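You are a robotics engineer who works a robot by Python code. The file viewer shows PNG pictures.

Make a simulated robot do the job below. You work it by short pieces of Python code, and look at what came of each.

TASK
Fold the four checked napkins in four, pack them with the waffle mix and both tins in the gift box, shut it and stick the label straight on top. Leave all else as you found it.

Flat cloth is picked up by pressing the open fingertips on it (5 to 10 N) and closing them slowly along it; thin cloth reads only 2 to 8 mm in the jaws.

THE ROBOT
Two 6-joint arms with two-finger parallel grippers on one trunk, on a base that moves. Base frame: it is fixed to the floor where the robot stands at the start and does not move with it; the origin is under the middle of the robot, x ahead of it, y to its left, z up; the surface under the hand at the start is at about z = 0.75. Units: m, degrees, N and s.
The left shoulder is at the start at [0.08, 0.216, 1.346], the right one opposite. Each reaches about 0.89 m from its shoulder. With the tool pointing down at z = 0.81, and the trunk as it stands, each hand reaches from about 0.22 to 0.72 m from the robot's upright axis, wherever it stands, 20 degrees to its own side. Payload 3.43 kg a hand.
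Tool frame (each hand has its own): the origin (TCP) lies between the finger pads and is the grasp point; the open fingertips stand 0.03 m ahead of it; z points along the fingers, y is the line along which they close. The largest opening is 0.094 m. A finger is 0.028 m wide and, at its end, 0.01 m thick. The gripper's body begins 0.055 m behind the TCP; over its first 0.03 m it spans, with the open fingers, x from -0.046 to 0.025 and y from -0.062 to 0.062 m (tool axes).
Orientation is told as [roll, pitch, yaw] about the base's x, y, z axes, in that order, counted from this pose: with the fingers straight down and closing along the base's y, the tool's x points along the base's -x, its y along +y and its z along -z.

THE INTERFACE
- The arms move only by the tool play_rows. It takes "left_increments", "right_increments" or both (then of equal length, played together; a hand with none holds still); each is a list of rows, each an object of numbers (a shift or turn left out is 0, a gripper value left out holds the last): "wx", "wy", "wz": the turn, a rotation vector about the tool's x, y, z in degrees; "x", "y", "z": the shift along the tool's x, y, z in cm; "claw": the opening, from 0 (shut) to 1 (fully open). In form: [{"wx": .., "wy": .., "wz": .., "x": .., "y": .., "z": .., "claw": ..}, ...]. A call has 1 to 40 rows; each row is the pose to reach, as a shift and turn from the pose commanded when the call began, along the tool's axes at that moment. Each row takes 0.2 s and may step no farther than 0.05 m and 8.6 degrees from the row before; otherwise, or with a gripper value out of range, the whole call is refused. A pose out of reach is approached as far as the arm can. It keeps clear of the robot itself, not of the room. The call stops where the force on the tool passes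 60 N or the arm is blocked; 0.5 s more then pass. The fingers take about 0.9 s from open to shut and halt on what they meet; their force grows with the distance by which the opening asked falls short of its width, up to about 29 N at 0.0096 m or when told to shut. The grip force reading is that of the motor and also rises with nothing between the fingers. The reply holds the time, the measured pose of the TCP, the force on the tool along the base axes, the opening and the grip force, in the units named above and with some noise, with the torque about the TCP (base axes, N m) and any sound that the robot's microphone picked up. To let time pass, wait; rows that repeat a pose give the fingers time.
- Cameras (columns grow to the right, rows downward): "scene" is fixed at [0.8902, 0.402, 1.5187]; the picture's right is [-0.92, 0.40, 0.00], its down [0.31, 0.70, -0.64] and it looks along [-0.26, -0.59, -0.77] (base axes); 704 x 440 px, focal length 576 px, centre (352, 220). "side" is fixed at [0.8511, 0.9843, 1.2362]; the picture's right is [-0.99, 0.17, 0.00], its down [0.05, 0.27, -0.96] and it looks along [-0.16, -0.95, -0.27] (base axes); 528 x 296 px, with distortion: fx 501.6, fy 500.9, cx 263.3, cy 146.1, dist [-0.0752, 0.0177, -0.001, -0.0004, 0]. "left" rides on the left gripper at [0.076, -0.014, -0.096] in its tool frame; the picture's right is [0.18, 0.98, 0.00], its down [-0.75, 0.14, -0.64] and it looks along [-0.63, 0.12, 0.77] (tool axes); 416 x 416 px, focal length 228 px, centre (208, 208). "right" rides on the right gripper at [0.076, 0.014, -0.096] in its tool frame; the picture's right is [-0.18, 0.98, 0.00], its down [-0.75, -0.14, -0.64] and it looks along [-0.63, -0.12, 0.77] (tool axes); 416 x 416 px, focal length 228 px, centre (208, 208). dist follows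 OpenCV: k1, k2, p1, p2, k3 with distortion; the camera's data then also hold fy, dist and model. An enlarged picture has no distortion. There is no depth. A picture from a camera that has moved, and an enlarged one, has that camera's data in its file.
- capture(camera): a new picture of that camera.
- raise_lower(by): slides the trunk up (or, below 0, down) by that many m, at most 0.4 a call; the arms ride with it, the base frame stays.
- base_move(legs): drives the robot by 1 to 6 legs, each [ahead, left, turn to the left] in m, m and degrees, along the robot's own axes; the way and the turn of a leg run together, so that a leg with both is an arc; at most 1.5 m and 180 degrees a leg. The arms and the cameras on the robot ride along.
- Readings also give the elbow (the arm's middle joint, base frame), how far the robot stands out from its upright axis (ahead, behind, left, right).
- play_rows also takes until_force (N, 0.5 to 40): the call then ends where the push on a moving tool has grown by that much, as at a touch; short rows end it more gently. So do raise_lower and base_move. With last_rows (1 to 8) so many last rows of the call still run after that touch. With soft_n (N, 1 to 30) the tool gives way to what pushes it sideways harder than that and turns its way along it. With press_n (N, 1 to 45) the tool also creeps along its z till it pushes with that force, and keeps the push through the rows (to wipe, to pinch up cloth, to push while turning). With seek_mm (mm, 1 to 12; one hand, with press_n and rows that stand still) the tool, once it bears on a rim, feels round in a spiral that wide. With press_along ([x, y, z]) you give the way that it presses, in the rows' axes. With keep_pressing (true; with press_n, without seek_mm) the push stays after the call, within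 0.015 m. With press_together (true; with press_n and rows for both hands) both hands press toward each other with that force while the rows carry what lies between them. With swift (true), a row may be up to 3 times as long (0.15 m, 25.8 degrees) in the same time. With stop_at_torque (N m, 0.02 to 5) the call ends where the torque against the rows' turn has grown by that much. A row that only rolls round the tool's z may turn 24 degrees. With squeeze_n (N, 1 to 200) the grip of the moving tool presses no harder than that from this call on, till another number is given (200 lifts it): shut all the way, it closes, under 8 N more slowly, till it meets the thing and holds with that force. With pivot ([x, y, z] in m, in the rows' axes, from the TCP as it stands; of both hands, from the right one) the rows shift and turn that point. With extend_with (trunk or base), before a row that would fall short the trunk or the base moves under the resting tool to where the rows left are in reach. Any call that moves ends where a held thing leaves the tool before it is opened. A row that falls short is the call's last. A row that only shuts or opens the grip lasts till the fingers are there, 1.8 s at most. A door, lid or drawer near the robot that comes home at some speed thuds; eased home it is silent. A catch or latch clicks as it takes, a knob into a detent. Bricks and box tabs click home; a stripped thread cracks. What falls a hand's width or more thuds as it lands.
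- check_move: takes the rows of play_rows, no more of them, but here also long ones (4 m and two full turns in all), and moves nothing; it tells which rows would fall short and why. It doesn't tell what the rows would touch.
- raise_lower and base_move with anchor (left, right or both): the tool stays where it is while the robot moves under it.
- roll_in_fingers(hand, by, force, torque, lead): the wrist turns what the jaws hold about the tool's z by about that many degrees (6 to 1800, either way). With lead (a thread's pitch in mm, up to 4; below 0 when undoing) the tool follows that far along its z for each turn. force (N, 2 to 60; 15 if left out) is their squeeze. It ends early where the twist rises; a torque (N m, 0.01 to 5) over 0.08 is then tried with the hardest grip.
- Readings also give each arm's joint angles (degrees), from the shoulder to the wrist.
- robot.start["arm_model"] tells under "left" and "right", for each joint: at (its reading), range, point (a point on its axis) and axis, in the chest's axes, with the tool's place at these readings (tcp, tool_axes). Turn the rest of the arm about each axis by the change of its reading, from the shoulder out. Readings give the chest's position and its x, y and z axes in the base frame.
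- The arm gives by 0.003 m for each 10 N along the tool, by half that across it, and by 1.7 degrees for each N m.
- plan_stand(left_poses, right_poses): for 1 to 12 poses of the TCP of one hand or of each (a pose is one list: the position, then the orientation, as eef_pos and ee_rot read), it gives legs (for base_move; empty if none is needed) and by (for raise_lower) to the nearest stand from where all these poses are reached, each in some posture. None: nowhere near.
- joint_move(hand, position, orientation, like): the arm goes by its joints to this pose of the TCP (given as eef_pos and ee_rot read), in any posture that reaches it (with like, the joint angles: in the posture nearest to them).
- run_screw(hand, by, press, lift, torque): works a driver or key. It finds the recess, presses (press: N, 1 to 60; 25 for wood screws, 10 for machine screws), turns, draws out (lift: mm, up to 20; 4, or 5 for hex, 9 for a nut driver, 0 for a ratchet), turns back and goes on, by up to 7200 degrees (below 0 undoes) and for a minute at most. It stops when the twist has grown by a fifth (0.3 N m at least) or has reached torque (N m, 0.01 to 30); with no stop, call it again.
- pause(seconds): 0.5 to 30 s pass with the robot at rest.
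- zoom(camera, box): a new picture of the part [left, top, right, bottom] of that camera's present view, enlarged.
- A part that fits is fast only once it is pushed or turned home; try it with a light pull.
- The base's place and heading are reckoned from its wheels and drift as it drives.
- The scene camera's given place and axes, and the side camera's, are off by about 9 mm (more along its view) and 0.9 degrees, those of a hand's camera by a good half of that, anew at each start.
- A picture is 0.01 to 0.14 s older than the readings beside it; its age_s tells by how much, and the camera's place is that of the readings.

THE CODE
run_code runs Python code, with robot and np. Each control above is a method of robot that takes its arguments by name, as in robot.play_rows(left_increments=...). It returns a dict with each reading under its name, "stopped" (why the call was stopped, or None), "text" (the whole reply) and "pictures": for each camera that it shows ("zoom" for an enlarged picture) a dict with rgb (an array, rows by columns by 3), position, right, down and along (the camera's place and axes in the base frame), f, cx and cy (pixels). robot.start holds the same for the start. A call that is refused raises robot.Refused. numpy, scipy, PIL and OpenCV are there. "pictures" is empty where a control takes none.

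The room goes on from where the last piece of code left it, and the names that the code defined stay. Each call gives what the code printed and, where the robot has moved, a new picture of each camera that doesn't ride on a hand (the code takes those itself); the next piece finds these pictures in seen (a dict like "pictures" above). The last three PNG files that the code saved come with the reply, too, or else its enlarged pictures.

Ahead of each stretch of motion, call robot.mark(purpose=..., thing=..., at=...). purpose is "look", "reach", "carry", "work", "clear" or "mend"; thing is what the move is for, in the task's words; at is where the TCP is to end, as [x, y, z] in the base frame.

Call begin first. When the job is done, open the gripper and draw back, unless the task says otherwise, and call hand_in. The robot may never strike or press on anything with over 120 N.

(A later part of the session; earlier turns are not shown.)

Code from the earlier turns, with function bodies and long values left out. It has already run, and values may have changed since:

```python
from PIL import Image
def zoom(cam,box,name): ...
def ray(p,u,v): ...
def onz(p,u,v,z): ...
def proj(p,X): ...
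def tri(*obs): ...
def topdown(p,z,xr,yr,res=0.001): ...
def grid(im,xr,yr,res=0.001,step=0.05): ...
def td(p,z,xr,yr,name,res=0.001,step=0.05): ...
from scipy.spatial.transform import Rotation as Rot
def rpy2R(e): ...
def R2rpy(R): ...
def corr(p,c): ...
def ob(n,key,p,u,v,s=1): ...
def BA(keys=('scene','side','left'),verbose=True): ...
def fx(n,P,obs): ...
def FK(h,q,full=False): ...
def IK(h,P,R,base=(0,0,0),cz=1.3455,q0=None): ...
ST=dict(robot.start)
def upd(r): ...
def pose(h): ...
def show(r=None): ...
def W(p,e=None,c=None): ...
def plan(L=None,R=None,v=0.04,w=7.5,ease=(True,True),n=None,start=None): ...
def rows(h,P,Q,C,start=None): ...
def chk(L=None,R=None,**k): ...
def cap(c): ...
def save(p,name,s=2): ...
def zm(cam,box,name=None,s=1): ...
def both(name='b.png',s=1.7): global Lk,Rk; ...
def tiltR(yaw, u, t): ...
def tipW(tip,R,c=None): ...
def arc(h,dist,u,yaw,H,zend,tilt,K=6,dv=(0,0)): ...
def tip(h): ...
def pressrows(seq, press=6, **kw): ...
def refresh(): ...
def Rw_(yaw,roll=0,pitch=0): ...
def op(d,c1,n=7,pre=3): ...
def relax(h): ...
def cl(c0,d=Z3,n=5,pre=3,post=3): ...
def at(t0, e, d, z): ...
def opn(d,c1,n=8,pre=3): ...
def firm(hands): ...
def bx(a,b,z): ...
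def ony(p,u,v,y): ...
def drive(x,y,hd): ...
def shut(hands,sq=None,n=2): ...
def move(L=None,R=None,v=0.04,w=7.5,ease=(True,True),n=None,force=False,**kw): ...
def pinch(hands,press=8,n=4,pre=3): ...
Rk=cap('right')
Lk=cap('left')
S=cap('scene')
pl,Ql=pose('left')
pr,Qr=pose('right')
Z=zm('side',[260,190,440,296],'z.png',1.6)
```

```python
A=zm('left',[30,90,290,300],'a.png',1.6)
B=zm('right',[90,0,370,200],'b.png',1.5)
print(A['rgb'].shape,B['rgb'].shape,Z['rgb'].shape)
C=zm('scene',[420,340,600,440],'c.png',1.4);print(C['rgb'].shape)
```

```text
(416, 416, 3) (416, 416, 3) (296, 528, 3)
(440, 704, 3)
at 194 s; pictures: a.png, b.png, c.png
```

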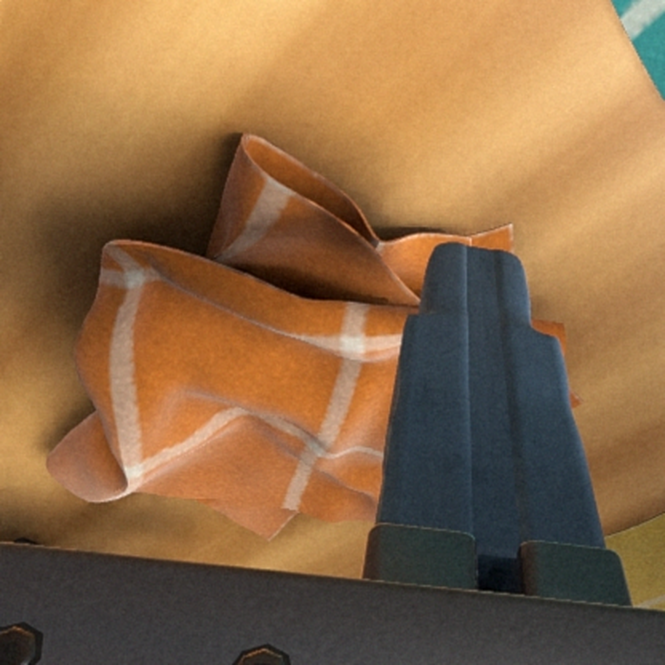

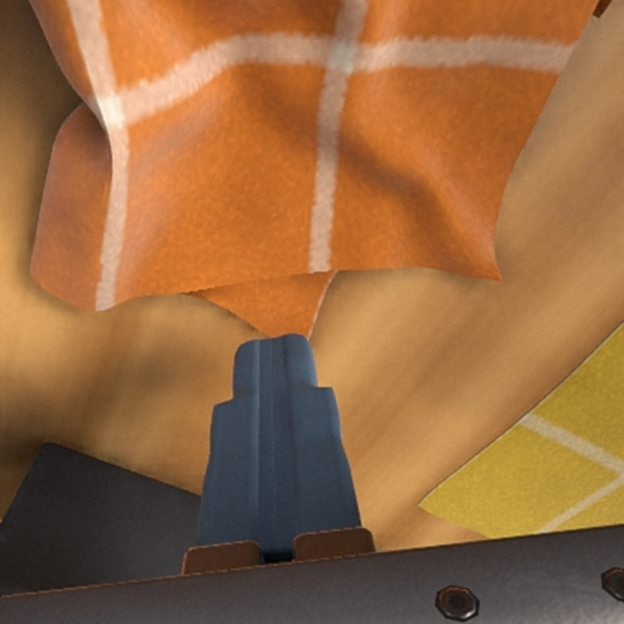

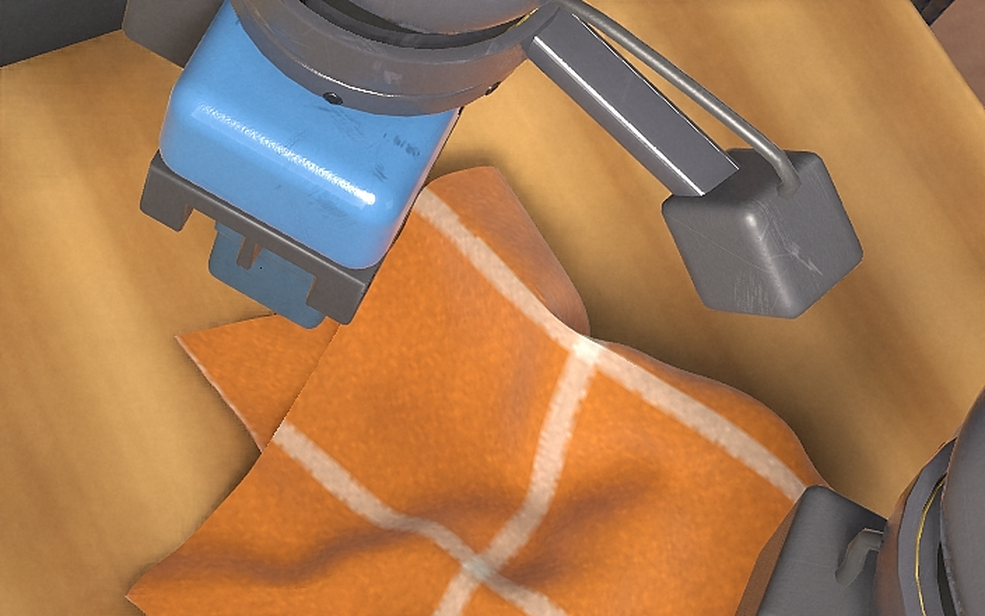

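```python
print('LR',tri((C,178/1.4,337/1.4),(A,272/1.6,541/1.6),(Z,200/1.6,319/1.6)))
print('T',tri((C,126/1.4,596/1.4),(B,502/1.5,281/1.5),(Z,123/1.6,375/1.6)))
for z in (0.781,0.79,0.80): print(z,onz(A,512/1.6,225/1.6,z),onz(A,565/1.6,323/1.6,z),onz(A,582/1.6,402/1.6,z),onz(A,245/1.6,133/1.6,z))
print('LR tri base',onz(C,275/1.4,317/1.4,0.781),onz(C,263/1.4,453/1.4,0.781),onz(B,180/1.5,293/1.5,0.781),onz(B,337/1.5,270/1.5,0.781))
Z2=zm('side',[290,246,390,296],'z.png',2)
A2=zm('left',[170,140,290,260],'a.png',1.6)
```

```text
LR (array([0.6396, 0.1657, 0.7814]), [0.0013, 0.0018, 0.0005])
T (array([0.6834, 0.2166, 0.7888]), [0.0004, 0.0007, 0.0007])
0.781 [0.6013 0.3465 0.781 ] [0.6386 0.336  0.781 ] [0.6701 0.3188 0.781 ] [0.534  0.3151 0.781 ]
0.79 [0.5976 0.349  0.79  ] [0.6327 0.3391 0.79  ] [0.6624 0.3229 0.79  ] [0.5343 0.3194 0.79  ]
0.8 [0.5934 0.3517 0.8   ] [0.6261 0.3425 0.8   ] [0.6537 0.3274 0.8   ] [0.5345 0.3242 0.8   ]
LR tri base [0.614  0.1694 0.781 ] [0.6346 0.198  0.781 ] [0.5919 0.1707 0.781 ] [0.6367 0.1974 0.781 ]
at 194 s; pictures: z.png, a.png
```

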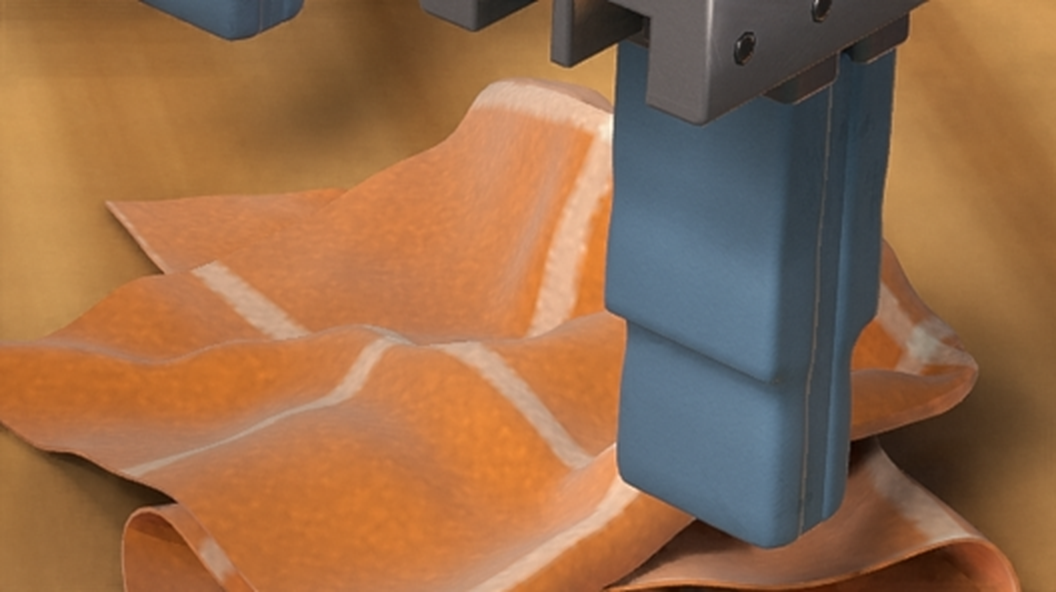

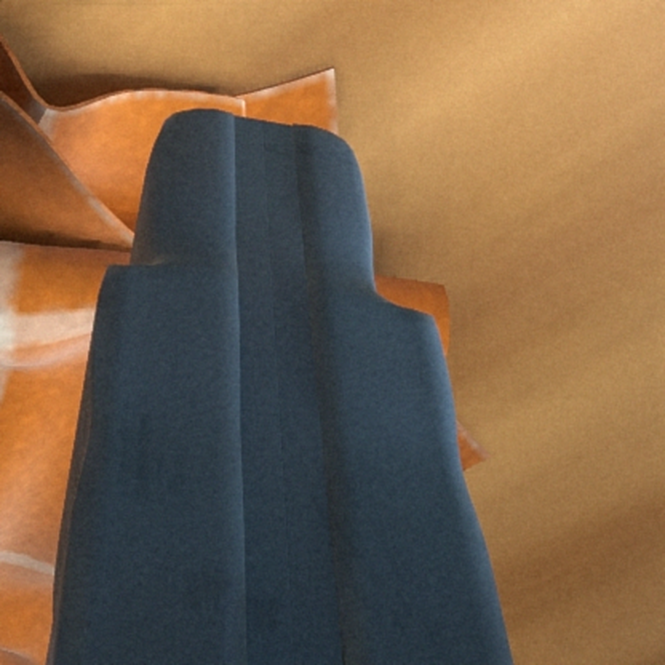

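```python
print(np.array(proj(A,[0.6834,0.2166,0.7888]))*1.6)
for (u,v) in [(130,470),(180,500),(130,515),(125,560),(330,592),(610,588)]:
    print((u,v),[onz(Z2,u/2,v/2,z).round(3) for z in (0.782,0.795)])
print(A['position'],A['along'],A['right'])
S=cap('scene')
td(S,0.785,(0.48,0.76),(0.1,0.42),'t.png',res=0.0004,step=0.02)
td(Lk,0.785,(0.48,0.76),(0.1,0.42),'t2.png',res=0.0004,step=0.02)
td(Rk,0.785,(0.48,0.76),(0.1,0.42),'t3.png',res=0.0004,step=0.02)
```

```text
[414.9203 551.3128]
(130, 470) [array([0.656, 0.252, 0.782]), array([0.662, 0.272, 0.795])]
(180, 500) [array([0.65 , 0.261, 0.782]), array([0.656, 0.282, 0.795])]
(130, 515) [array([0.659, 0.264, 0.782]), array([0.665, 0.285, 0.795])]
(125, 560) [array([0.663, 0.277, 0.782]), array([0.668, 0.297, 0.795])]
(330, 592) [array([0.634, 0.29 , 0.782]), array([0.64 , 0.31 , 0.795])]
(610, 588) [array([0.591, 0.296, 0.782]), array([0.599, 0.316, 0.795])]
[0.538  0.388  0.9339] [ 0.4472 -0.4515 -0.7721] [ 0.7077  0.7066 -0.0032]
at 194 s; pictures: t.png, t2.png, t3.png
```

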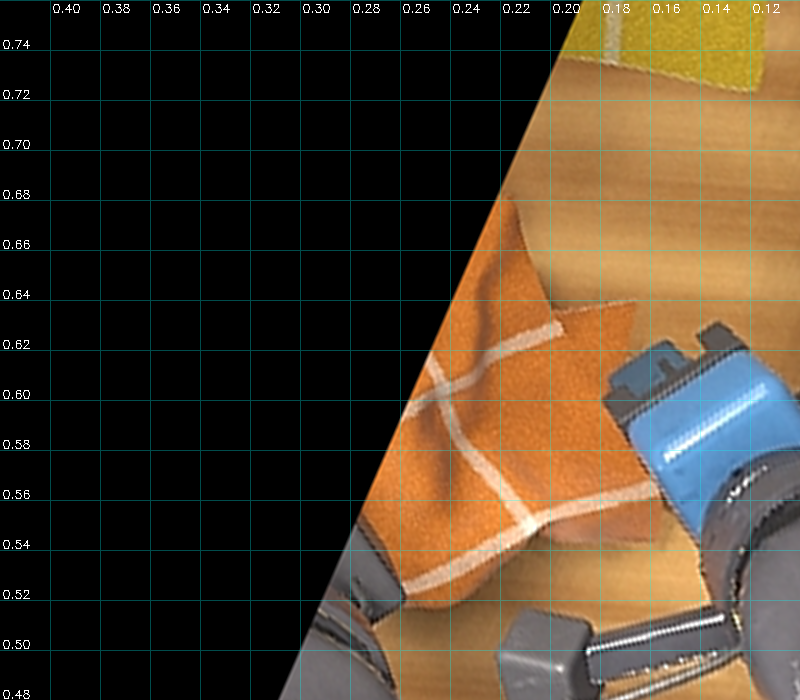

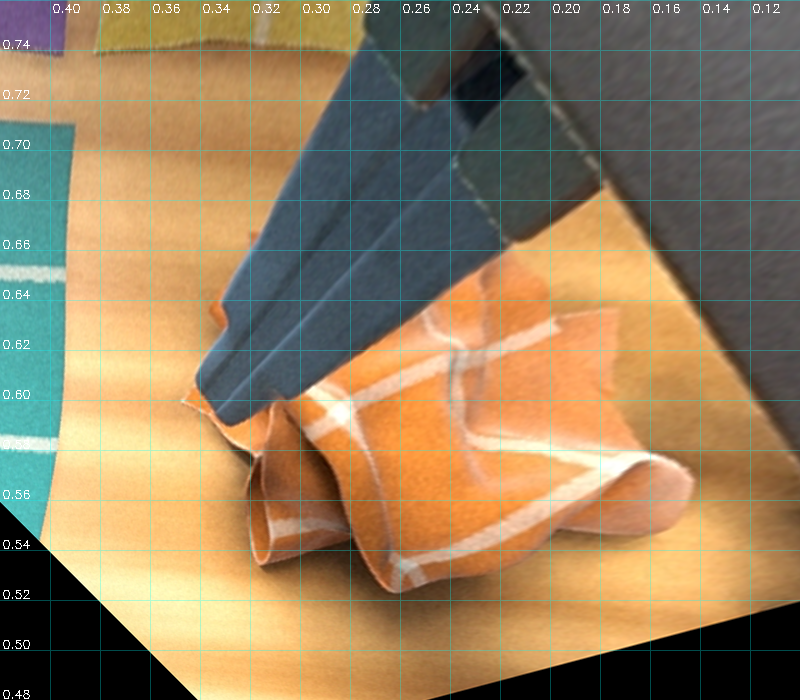

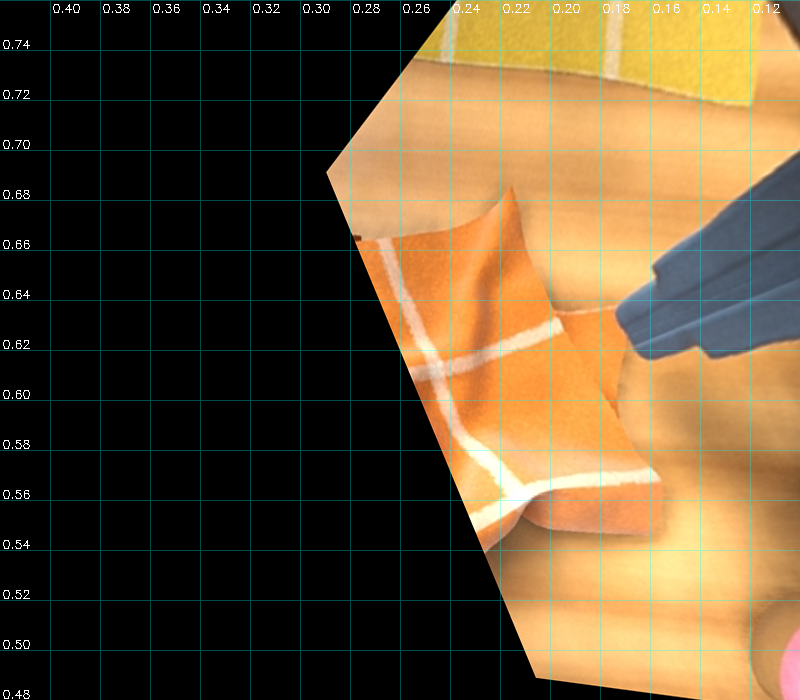

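```python
print('ML',tri((A,280/1.6,182/1.6),(Z2,955/2,545/2)))
print('MR',tri((B,105/1.5,308/1.5),(Z2,478/2,103/2)))
print('Q1',tri((B,110/1.5,108/1.5),(C,585/1.4,350/1.4),(A,130/1.6,475/1.6)))
print('C',tri((A,135/1.6,275/1.6),(Z2,920/2,350/2)))
print('junc',tri((A,415/1.6,303/1.6),(Z2,640/2,585/2)))
for z in (0.781,0.79,0.8): print(z,onz(A,245/1.6,133/1.6,z).round(3),onz(A,380/1.6,243/1.6,z).round(3),onz(A,210/1.6,255/1.6,z).round(3),onz(B,32/1.5,272/1.5,z).round(3),onz(C,497/1.4,167/1.4,z).round(3))
print('nearR',tri((B,32/1.5,272/1.5),(C,497/1.4,167/1.4)))
A3=zm('left',[80,110,200,230],'a.png',2)
Z3_=zm('side',[350,262,410,296],'z.png',2)
```

```text
ML (array([0.5464, 0.3201, 0.7996]), [0.0001, 0.0001])
MR (array([0.5714, 0.1627, 0.7938]), [0.0003, 0.0003])
Q1 (array([0.5661, 0.2177, 0.8168]), [0.001, 0.0008, 0.0004])
C (array([0.5343, 0.2764, 0.8057]), [0.0004, 0.0004])
junc (array([0.5938, 0.3152, 0.7948]), [0.0003, 0.0003])
0.781 [0.534 0.315 0.781] [0.579 0.316 0.781] [0.546 0.277 0.781] [0.546 0.159 0.781] [0.541 0.157 0.781]
0.79 [0.534 0.319 0.79 ] [0.576 0.32  0.79 ] [0.545 0.284 0.79 ] [0.548 0.164 0.79 ] [0.545 0.16  0.79 ]
0.8 [0.535 0.324 0.8  ] [0.573 0.325 0.8  ] [0.545 0.291 0.8  ] [0.551 0.168 0.8  ] [0.55  0.164 0.8  ]
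nearR (array([0.5473, 0.1622, 0.7909]), [0.0019, 0.0019])
at 194 s; pictures: a.png, z.png
```

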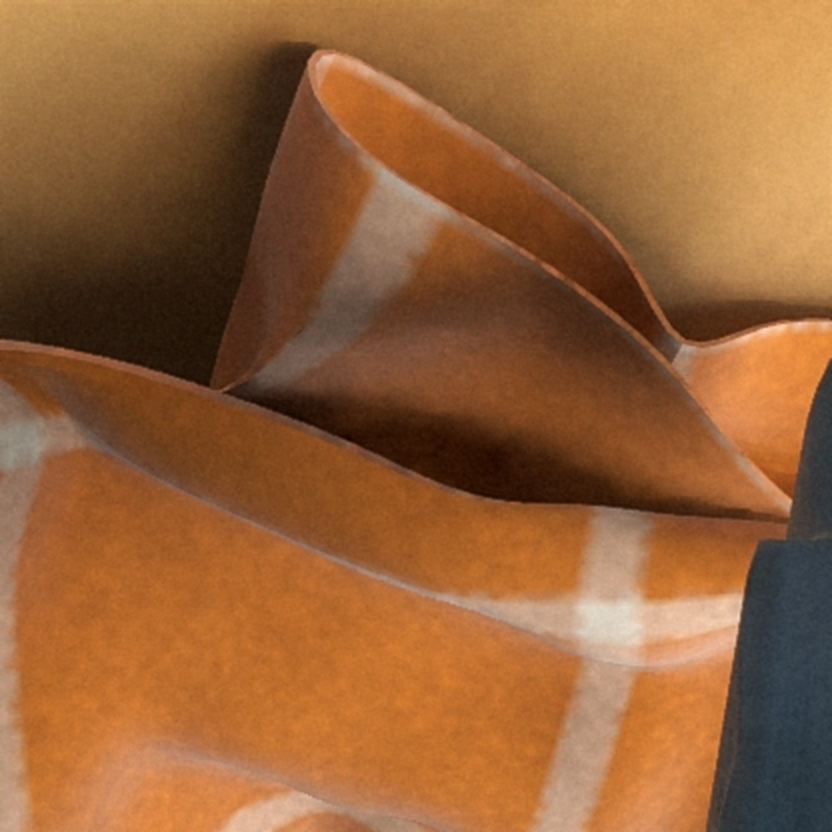

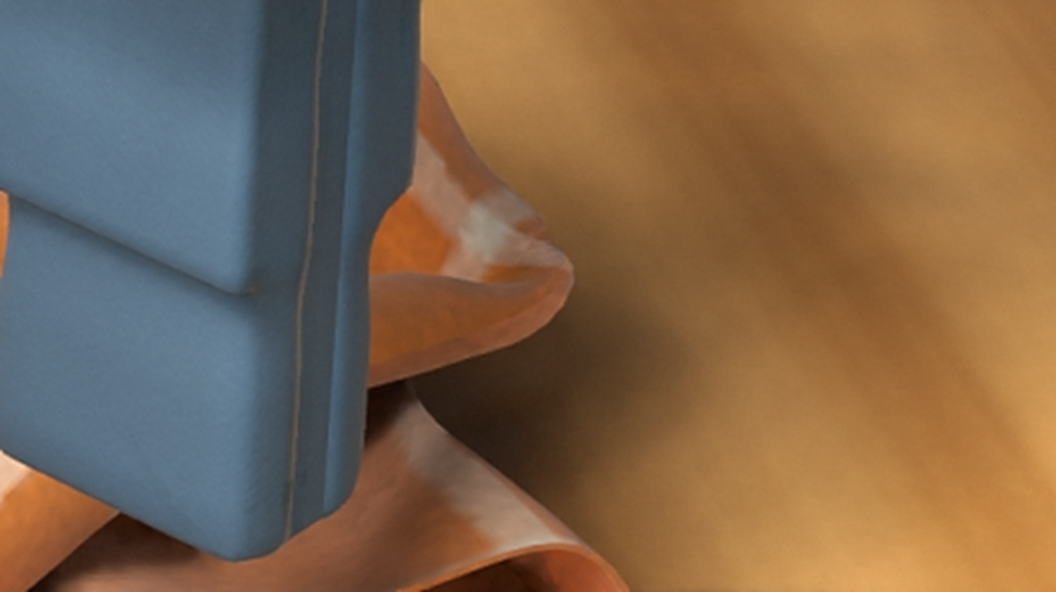

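```python
RL=Rw_(-76);RR=Rw_(92)
gl=np.array([0.550,0.315]);gr=np.array([0.566,0.180])
robot.mark(purpose='mend',thing='orange napkin',at=[0.550,0.315,0.816])
c=0.046/0.094
move(L=[tipW([0.575,0.345,0.828],Rw_(-62),0.2),tipW([0.558,0.338,0.828],Rw_(-70),0.4),tipW([*gl,0.820],RL,c)],
     R=[tipW([0.60,0.155,0.835],Rw_(-10),0.2),tipW([0.575,0.160,0.835],Rw_(55),0.4),tipW([*gr,0.820],RR,c)],w=8.2,squeeze_n=200)
both()
```

```text
t 198.3 stopped: None base [0.2217, 0.2591, -3.7] chest 1.3859
  left [0.5501, 0.3152, 0.8501] [-0.1, 0.0, -75.8] F [-1.1, -0.2, -0.4] open 0.047 gf 0.0
  right [0.5657, 0.1803, 0.8498] [0.1, 0.2, 92.1] F [0.2, 0.4, -0.1] open 0.047 gf 0.0
  > left joints allow a turn about the tool's z of: [130.0, -210.0]
  > right joints allow a turn about the tool's z of: [230.0, -100.0]
at 198 s; pictures: scene, side, b.png
```

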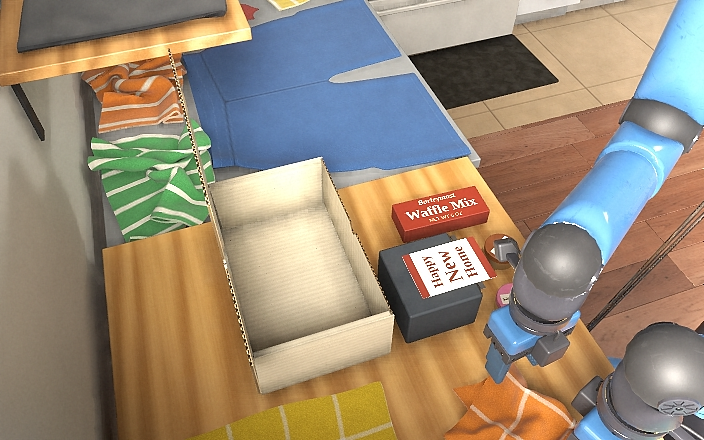

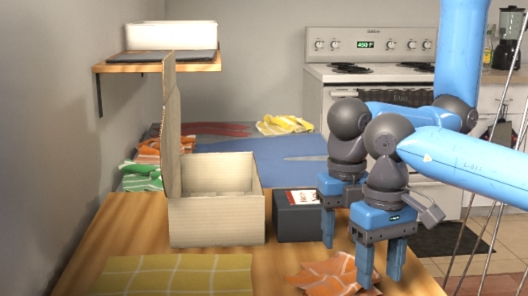

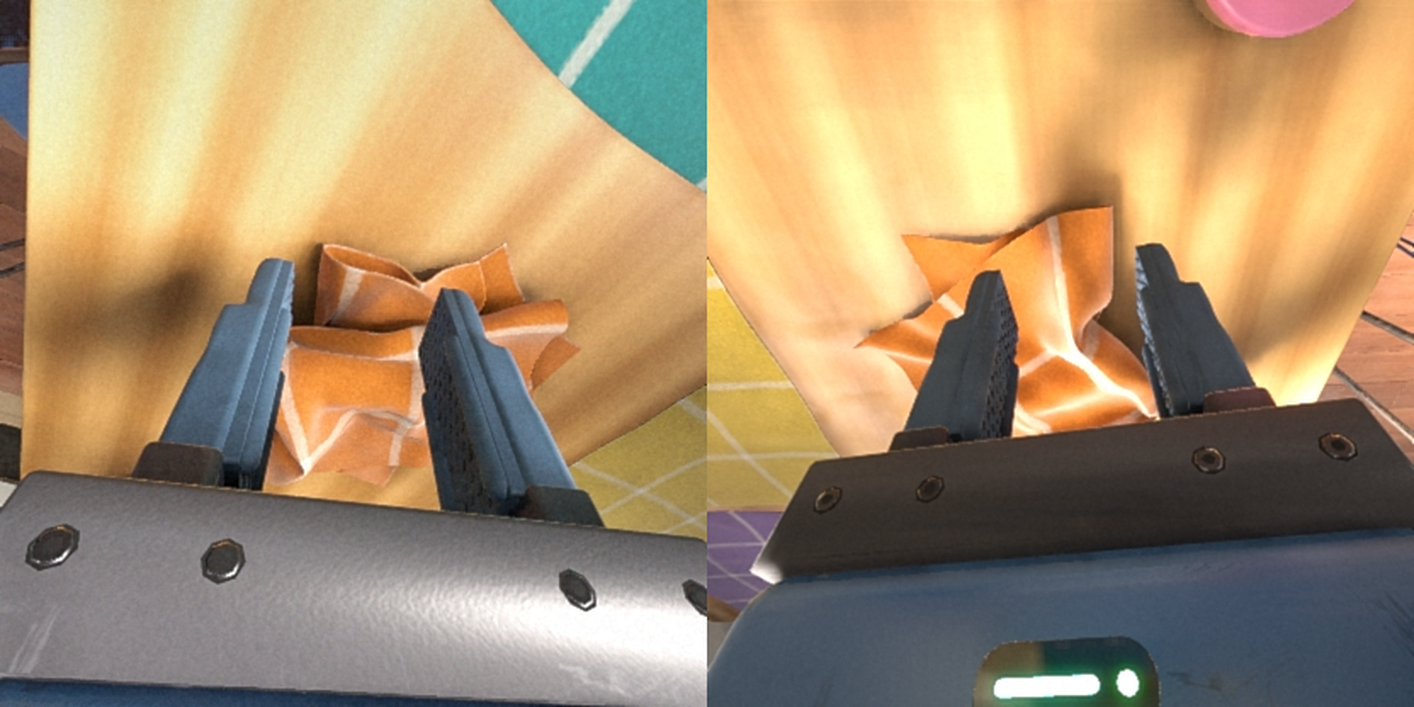

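```python
from PIL import ImageDraw
def foot(p,im,s,c,R,gap,col):
    d=ImageDraw.Draw(im)
    for sg in(-1,1):
        pts=[np.array(c)+R[:,0]*a+R[:,1]*sg*(gap/2+b) for a,b in((-.014,0),(.014,0),(.014,.01),(-.014,.01),(-.014,0))]
        d.line([tuple(np.array(proj(p,q))*s) for q in pts],fill=col,width=2)
def big(p,s): return Image.fromarray(p['rgb']).resize((int(p['rgb'].shape[1]*s),int(p['rgb'].shape[0]*s)),Image.LANCZOS)
A=zm('left',[160,110,360,310]);B=zm('right',[80,80,280,280])
ia,ib=big(A,1.8),big(B,1.8)
for z,col in((0.786,'blue'),(0.797,'lime')):
    foot(A,ia,1.8,[*gl,z],RL,0.046,col);foot(B,ib,1.8,[*gr,z],RR,0.046,col)
im=Image.new('RGB',(ia.width*2,ia.height));im.paste(ia,(0,0));im.paste(ib,(ia.width,0));im.save('b.png')
```

```text
at 198 s; pictures: b.png
```

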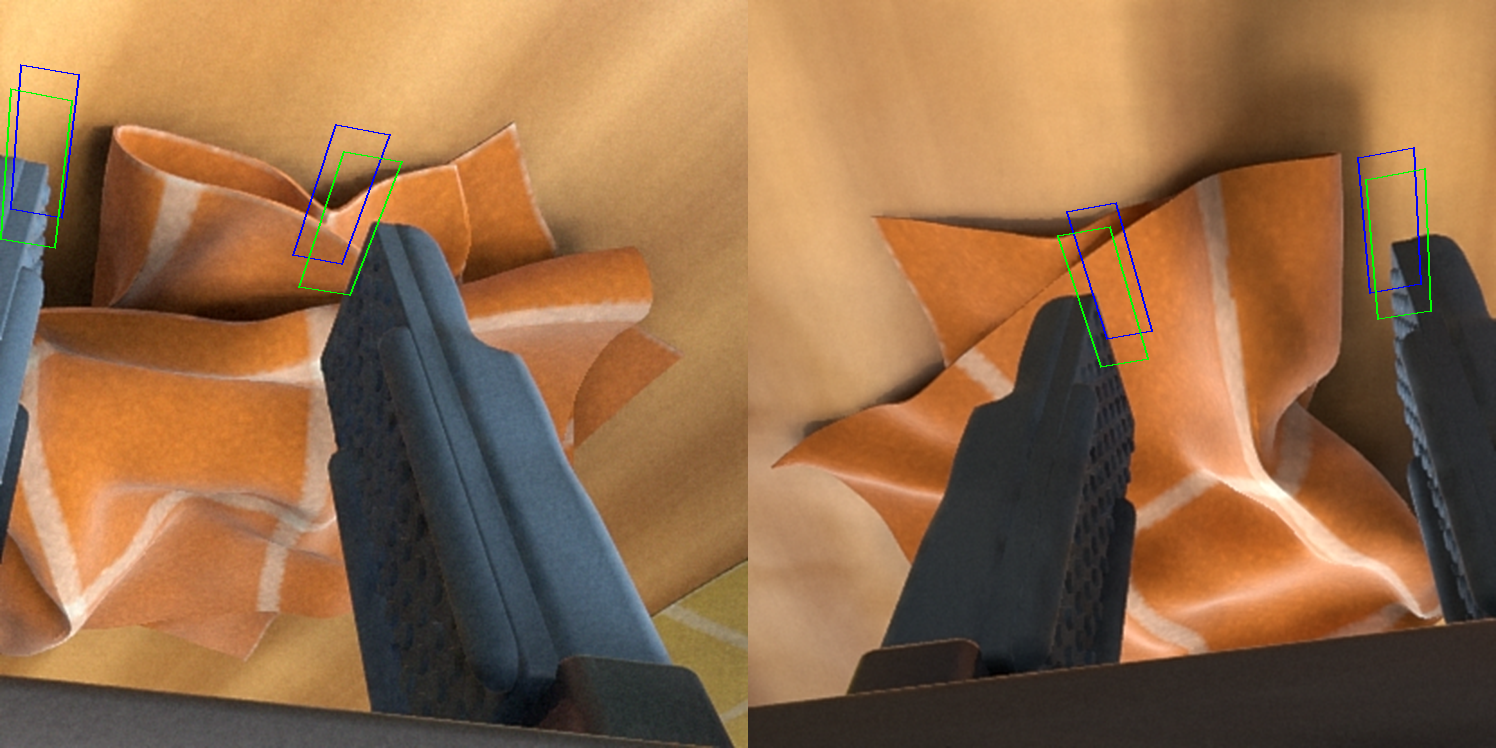

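```python
gl=np.array([0.548,0.3125]);gr=np.array([0.565,0.187])
robot.mark(purpose='mend',thing='orange napkin',at=[0.548,0.3125,0.815])
move(L=[tipW([*gl,0.785],RL,0.046/0.094)],R=[tipW([*gr,0.7865],RR,0.048/0.094)],v=0.02,quiet=True)
move(L=[W(None,None,0.13)],R=[W(None,None,0.13)],n=4,ease=(False,False),quiet=True)
shut(['left','right'])
show();both()
```

```text
shut [('left', 0.0019, 29.2), ('right', 0.0086, 21.8)] 208.5
t 208.5 stopped: None base [0.2217, 0.2591, -3.7] chest 1.3859
  left [0.5482, 0.3128, 0.8145] [-0.1, 0.0, -76.3] F [-0.9, -0.1, -2.4] open 0.0019 gf 29.2
  right [0.5659, 0.1869, 0.8168] [0.0, -0.3, 92.0] F [-0.3, -0.4, 0.5] open 0.0086 gf 21.8
  > left joints allow a turn about the tool's z of: [130.0, -210.0]
  > right joints allow a turn about the tool's z of: [230.0, -100.0]
at 209 s; pictures: scene, side, b.png
```

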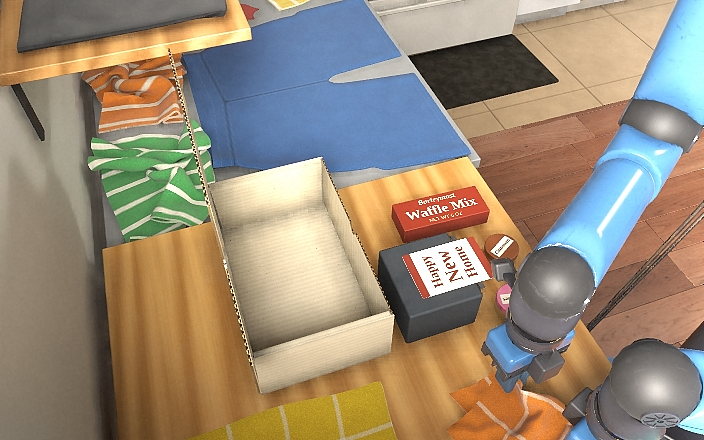

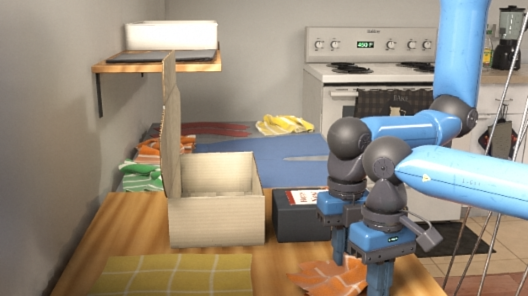

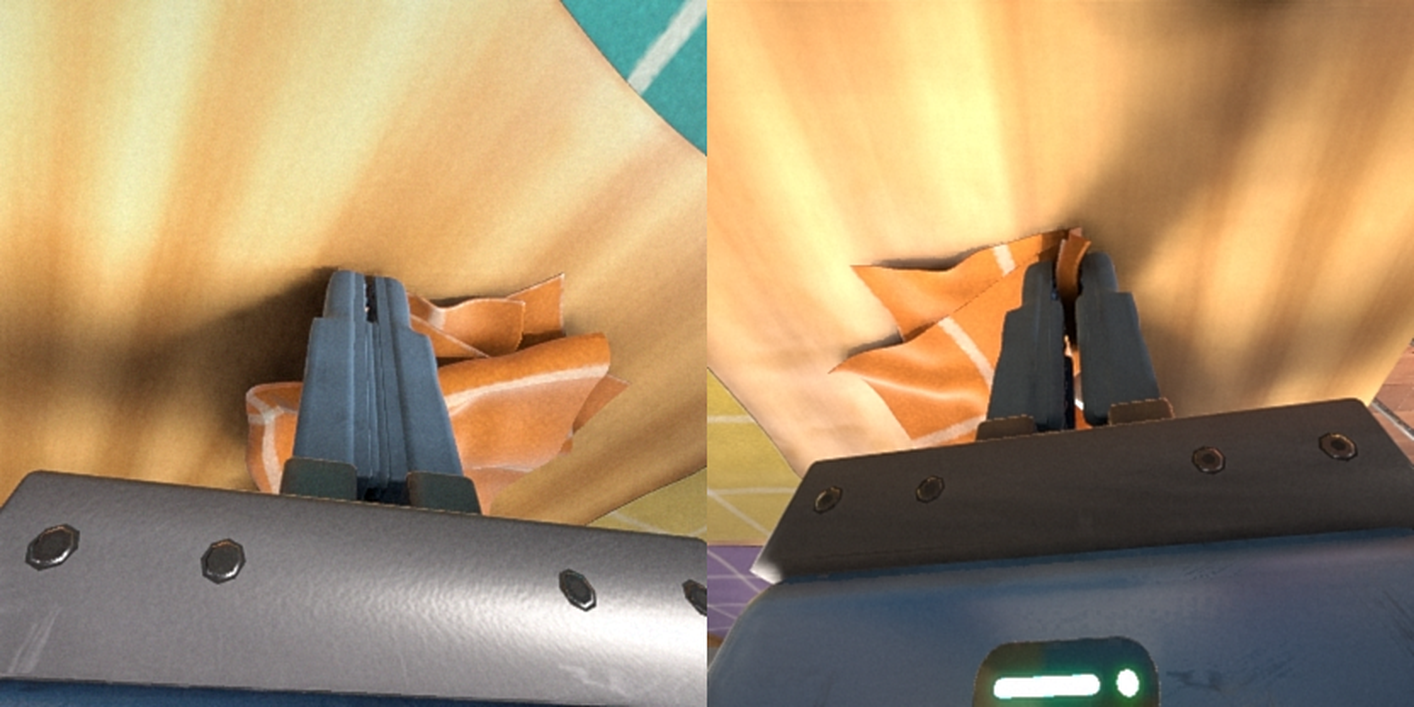

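```python
u=np.array([0.9976,-0.07])
def RT(yaw,t,uu=u): return tiltR(yaw,uu,t)
robot.mark(purpose='mend',thing='orange napkin',at=[0.575,0.365,0.95])
move(L=[tipW([0.555,0.335,0.84],RT(-85,-5)),tipW([0.585,0.368,0.925],RT(-94,-18))],
     R=[tipW([0.565,0.170,0.84],RT(89,-5)),tipW([0.569,0.143,0.925],RT(86,-18))],v=0.03)
both()
Z=zm('side',[270,190,450,296],'z.png',1.6)
C=zm('scene',[400,315,600,440],'c.png',1.4)
```

```text
t 210.5 stopped: None base [0.2217, 0.2591, -3.7] chest 1.3859
  left [0.5751, 0.3685, 0.9544] [18.0, 0.2, -94.0] F [-2.8, -2.5, 0.5] open 0.0019 gf 29.3
  right [0.5587, 0.144, 0.9539] [-18.1, 0.3, 85.9] F [0.3, -0.5, 1.5] open 0.0086 gf 21.6
  > left joints allow a turn about the tool's z of: [100.0, -240.0]
  > right joints allow a turn about the tool's z of: [230.0, -110.0]
at 211 s; pictures: scene, side, b.png, z.png, c.png
```

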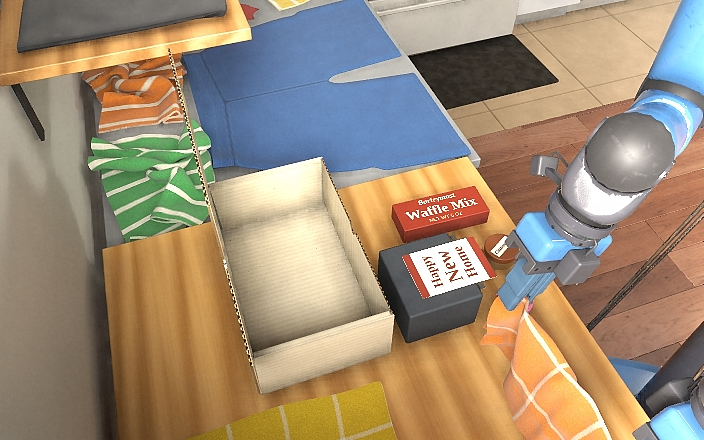

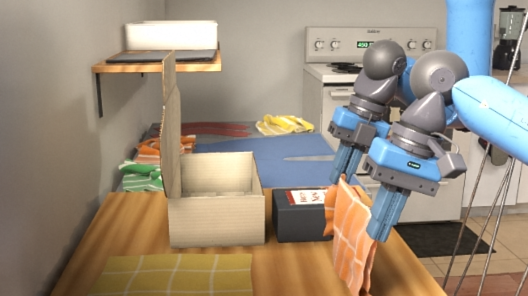

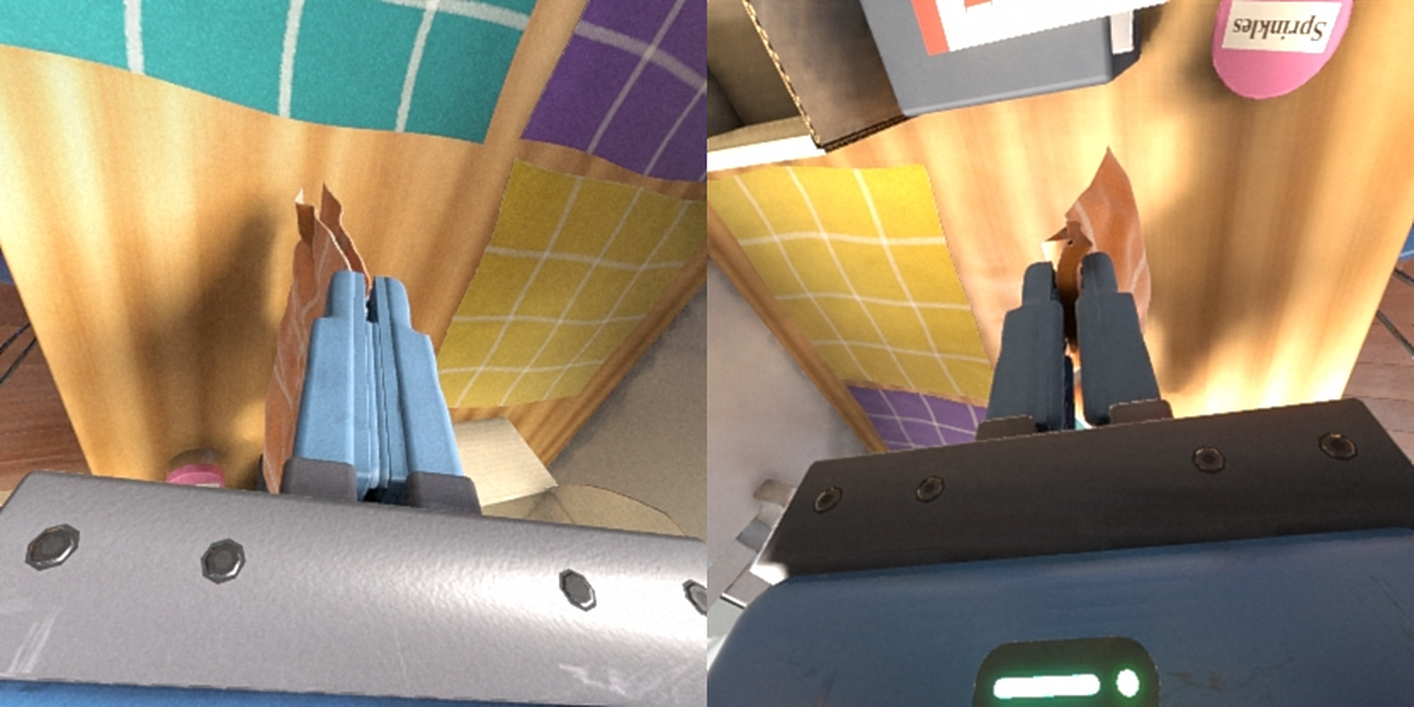

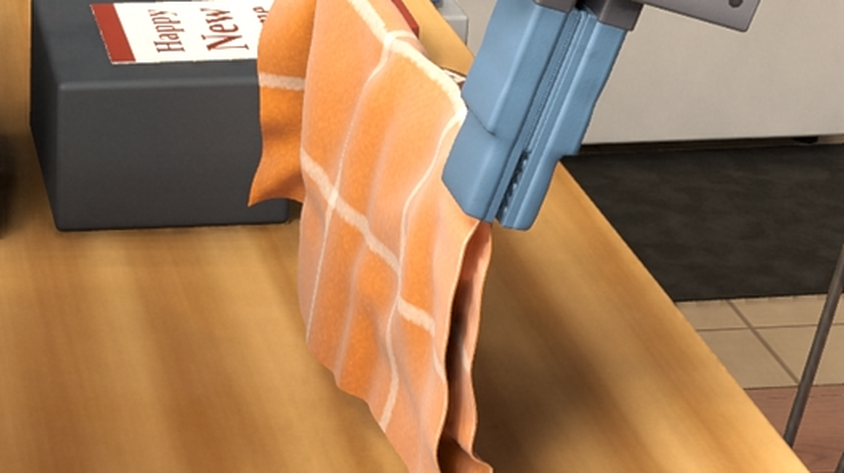

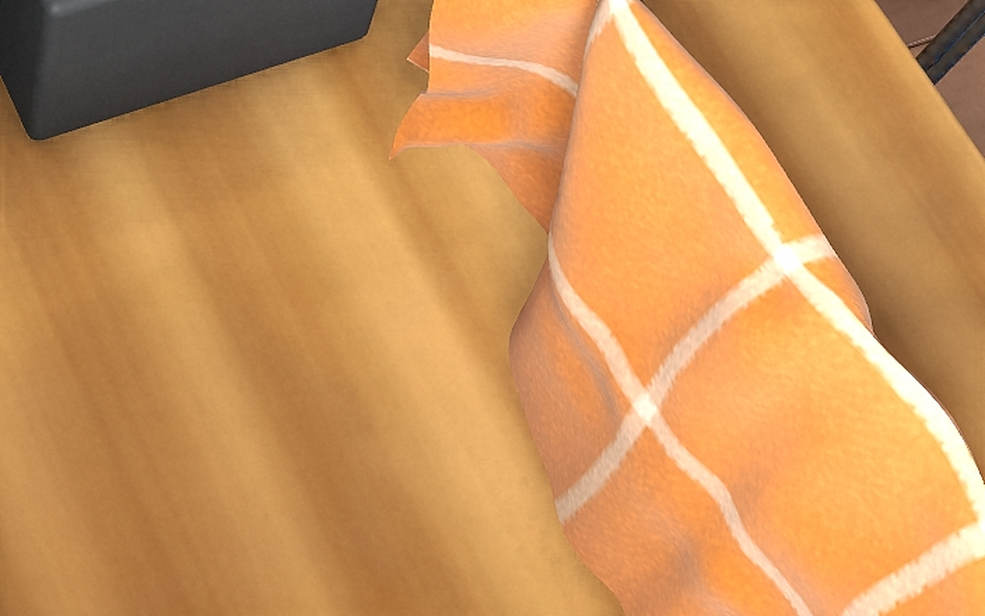

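```python
A=zm('left',[130,80,250,200]);B=zm('right',[170,70,290,190])
ia,ib=big(A,1.7),big(B,1.7)
im=Image.new('RGB',(ia.width*2,ia.height));im.paste(ia,(0,0));im.paste(ib,(ia.width,0));im.save('b.png')
Z=zm('side',[290,160,430,296],'z.png',2)
C=zm('scene',[460,280,600,368],'c.png',1.5)
print(Z['rgb'].shape)
```

```text
(296, 528, 3)
at 212 s; pictures: b.png, z.png, c.png
```

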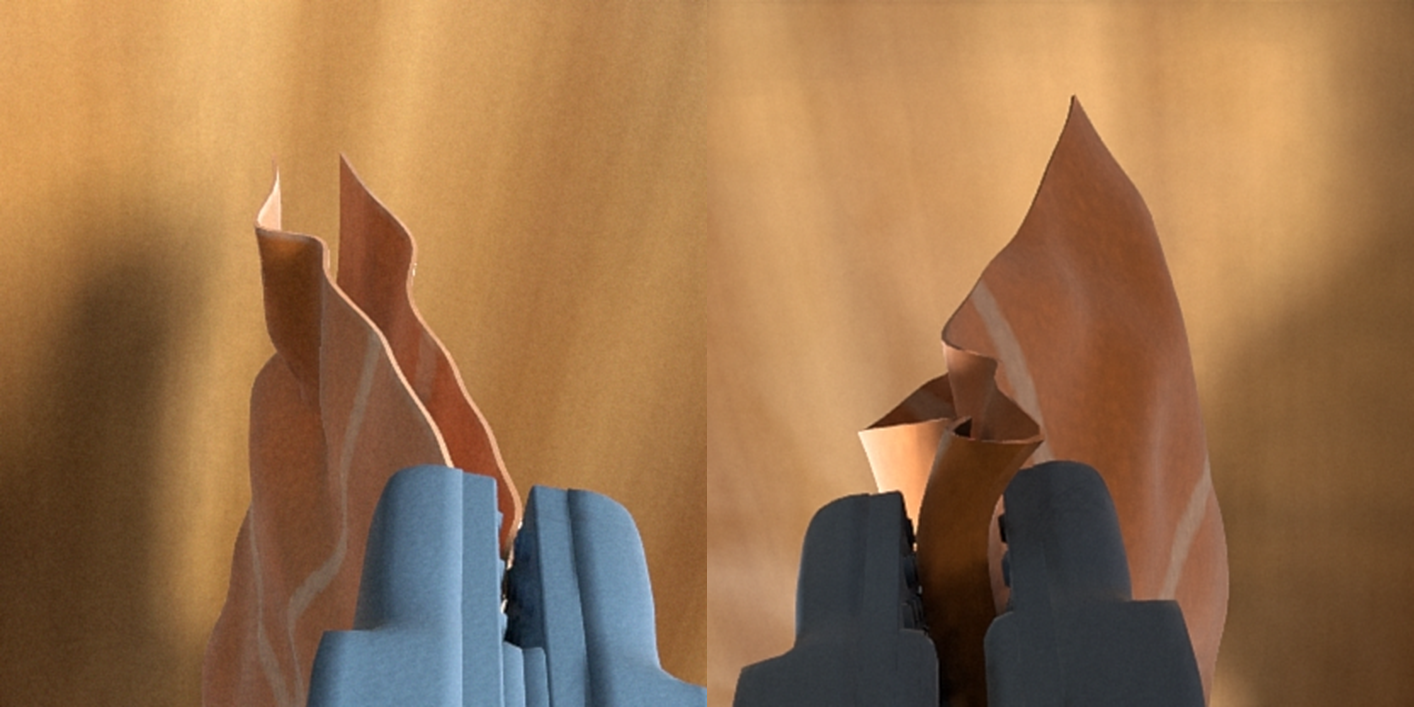

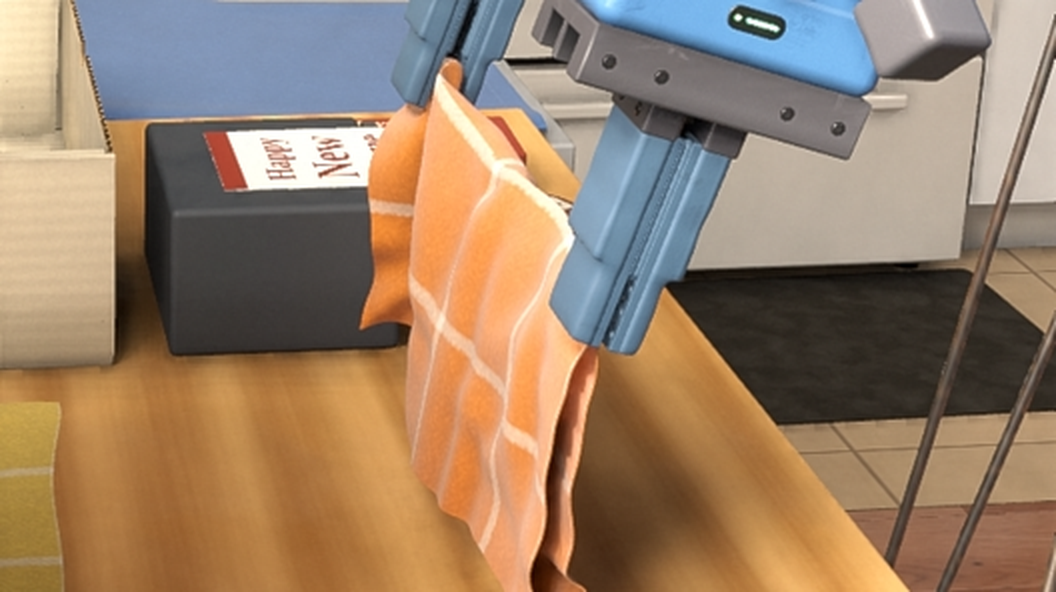

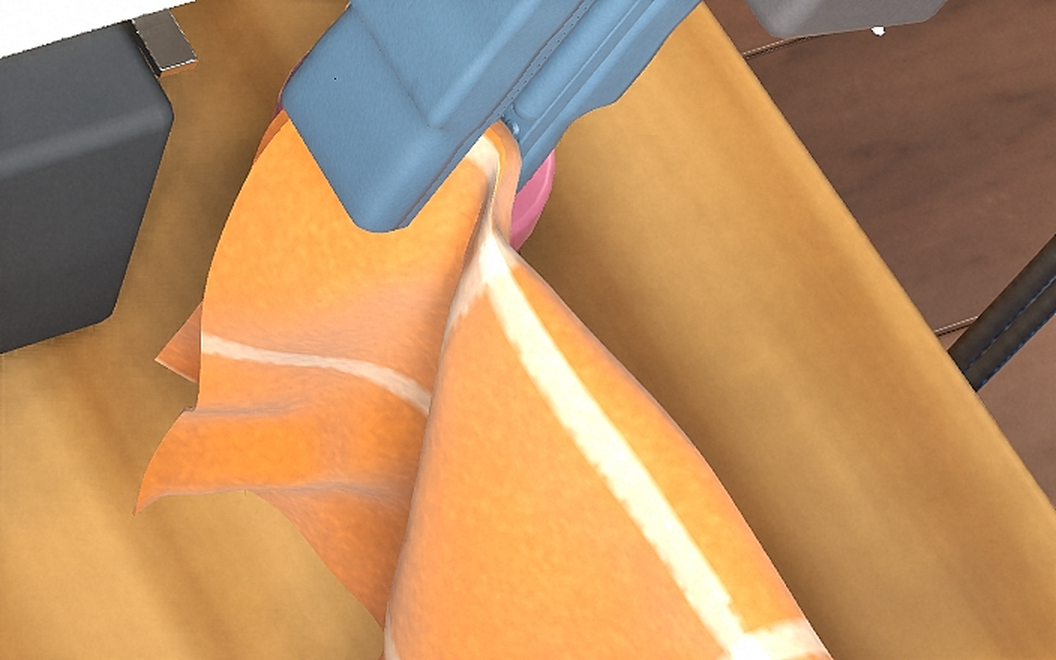

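```python
def pair(c,th,sp,z,lean=0,cl=None,pit=0):
    # two hands back to back; th: turn of the pair; lean>0: hands lead along the pair's forward direction
    t=np.radians(th);s=np.array([-np.sin(t),np.cos(t)]);f=np.array([np.cos(t),np.sin(t)]);out=[]
    for sg,yw in((1,th-90),(-1,th+90)):
        p=np.array(c)+sg*sp/2*s;R=tiltR(yw,f,lean)
        if pit: R=Rot.from_rotvec(np.array([-u[1],u[0],0])*np.radians(pit)).as_matrix()@R
        out.append(tipW([p[0],p[1],z],R,cl))
    return out
def seq(lst): return [a[0] for a in lst],[a[1] for a in lst]
def ikp(lst,cz=None,base=None):
    base=base or ST['robot x, y, heading'];cz=cz or ST['chest'][2] if 'chest' in ST else cz or 1.386
    for a in lst:
        print([ (h,)+tuple(IK(h,w[0],w[1],base,cz)) for h,w in zip(('left','right'),a)])
print([k for k in ST])
sp=0.234
turn=[pair((0.578,0.245),18,sp,0.92,-10),pair((0.58,0.225),41,sp,0.917,-4),pair((0.58,0.20),64,sp,0.915,3),pair((0.58,0.175),86,sp,0.91,10)]
lay=[pair((0.582,0.205),86,sp,0.885,18),pair((0.585,0.25),86,sp,0.845,27),pair((0.588,0.29),86,sp,0.808,35),pair((0.59,0.32),86,sp,0.792,38)]
Ls,Rs=seq(turn+lay)
print(chk(Ls,Rs))
```

```text
['stopped', 'text', 'clock', 'left_eef_pos', 'left_ee_rot', 'left_force', 'left_ft_torque', 'left_opening', 'left_gripper_force', 'left_joint angles', 'left_elbow', 'right_eef_pos', 'right_ee_rot', 'right_force', 'right_ft_torque', 'right_opening', 'right_gripper_force', 'right_joint angles', 'right_elbow', 'trunk travel left (down, up)', 'robot x, y, heading', 'stands out', 'chest position', 'chest axes', 'pictures', 'arm_model', "left joints allow a turn about the tool's z of", "right joints allow a turn about the tool's z of", 'left_mean force', 'right_mean force', 'taken', 'right hand out of reach, approached as far as the arm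 can', 'stopped in row 3 (left hand)']
20 rows: left hand would fall short: row 6, 7, 8, 9, 10, 11, 12 (row 6: joint 5 at its end (1 is at the shoulder); short by 0.009 m and 4.0 degrees; another posture of the arm reaches the last pose; with extend_with the robot looks for a place from which the rows are in reach)
right hand would fall short: row 8, 9, 10, 11, 12, 13, 14, 19, 20 (row 8: joint 5 at its end (1 is at the shoulder); short by 0.006 m and 4.0 degrees; no clear posture reaches the last pose from here; it does with the base 0.0 m ahead and 0.2 to the left; with extend_with the robot looks for a place from which the rows are in reach)
None
at 212 s; pictures: scene, side
```

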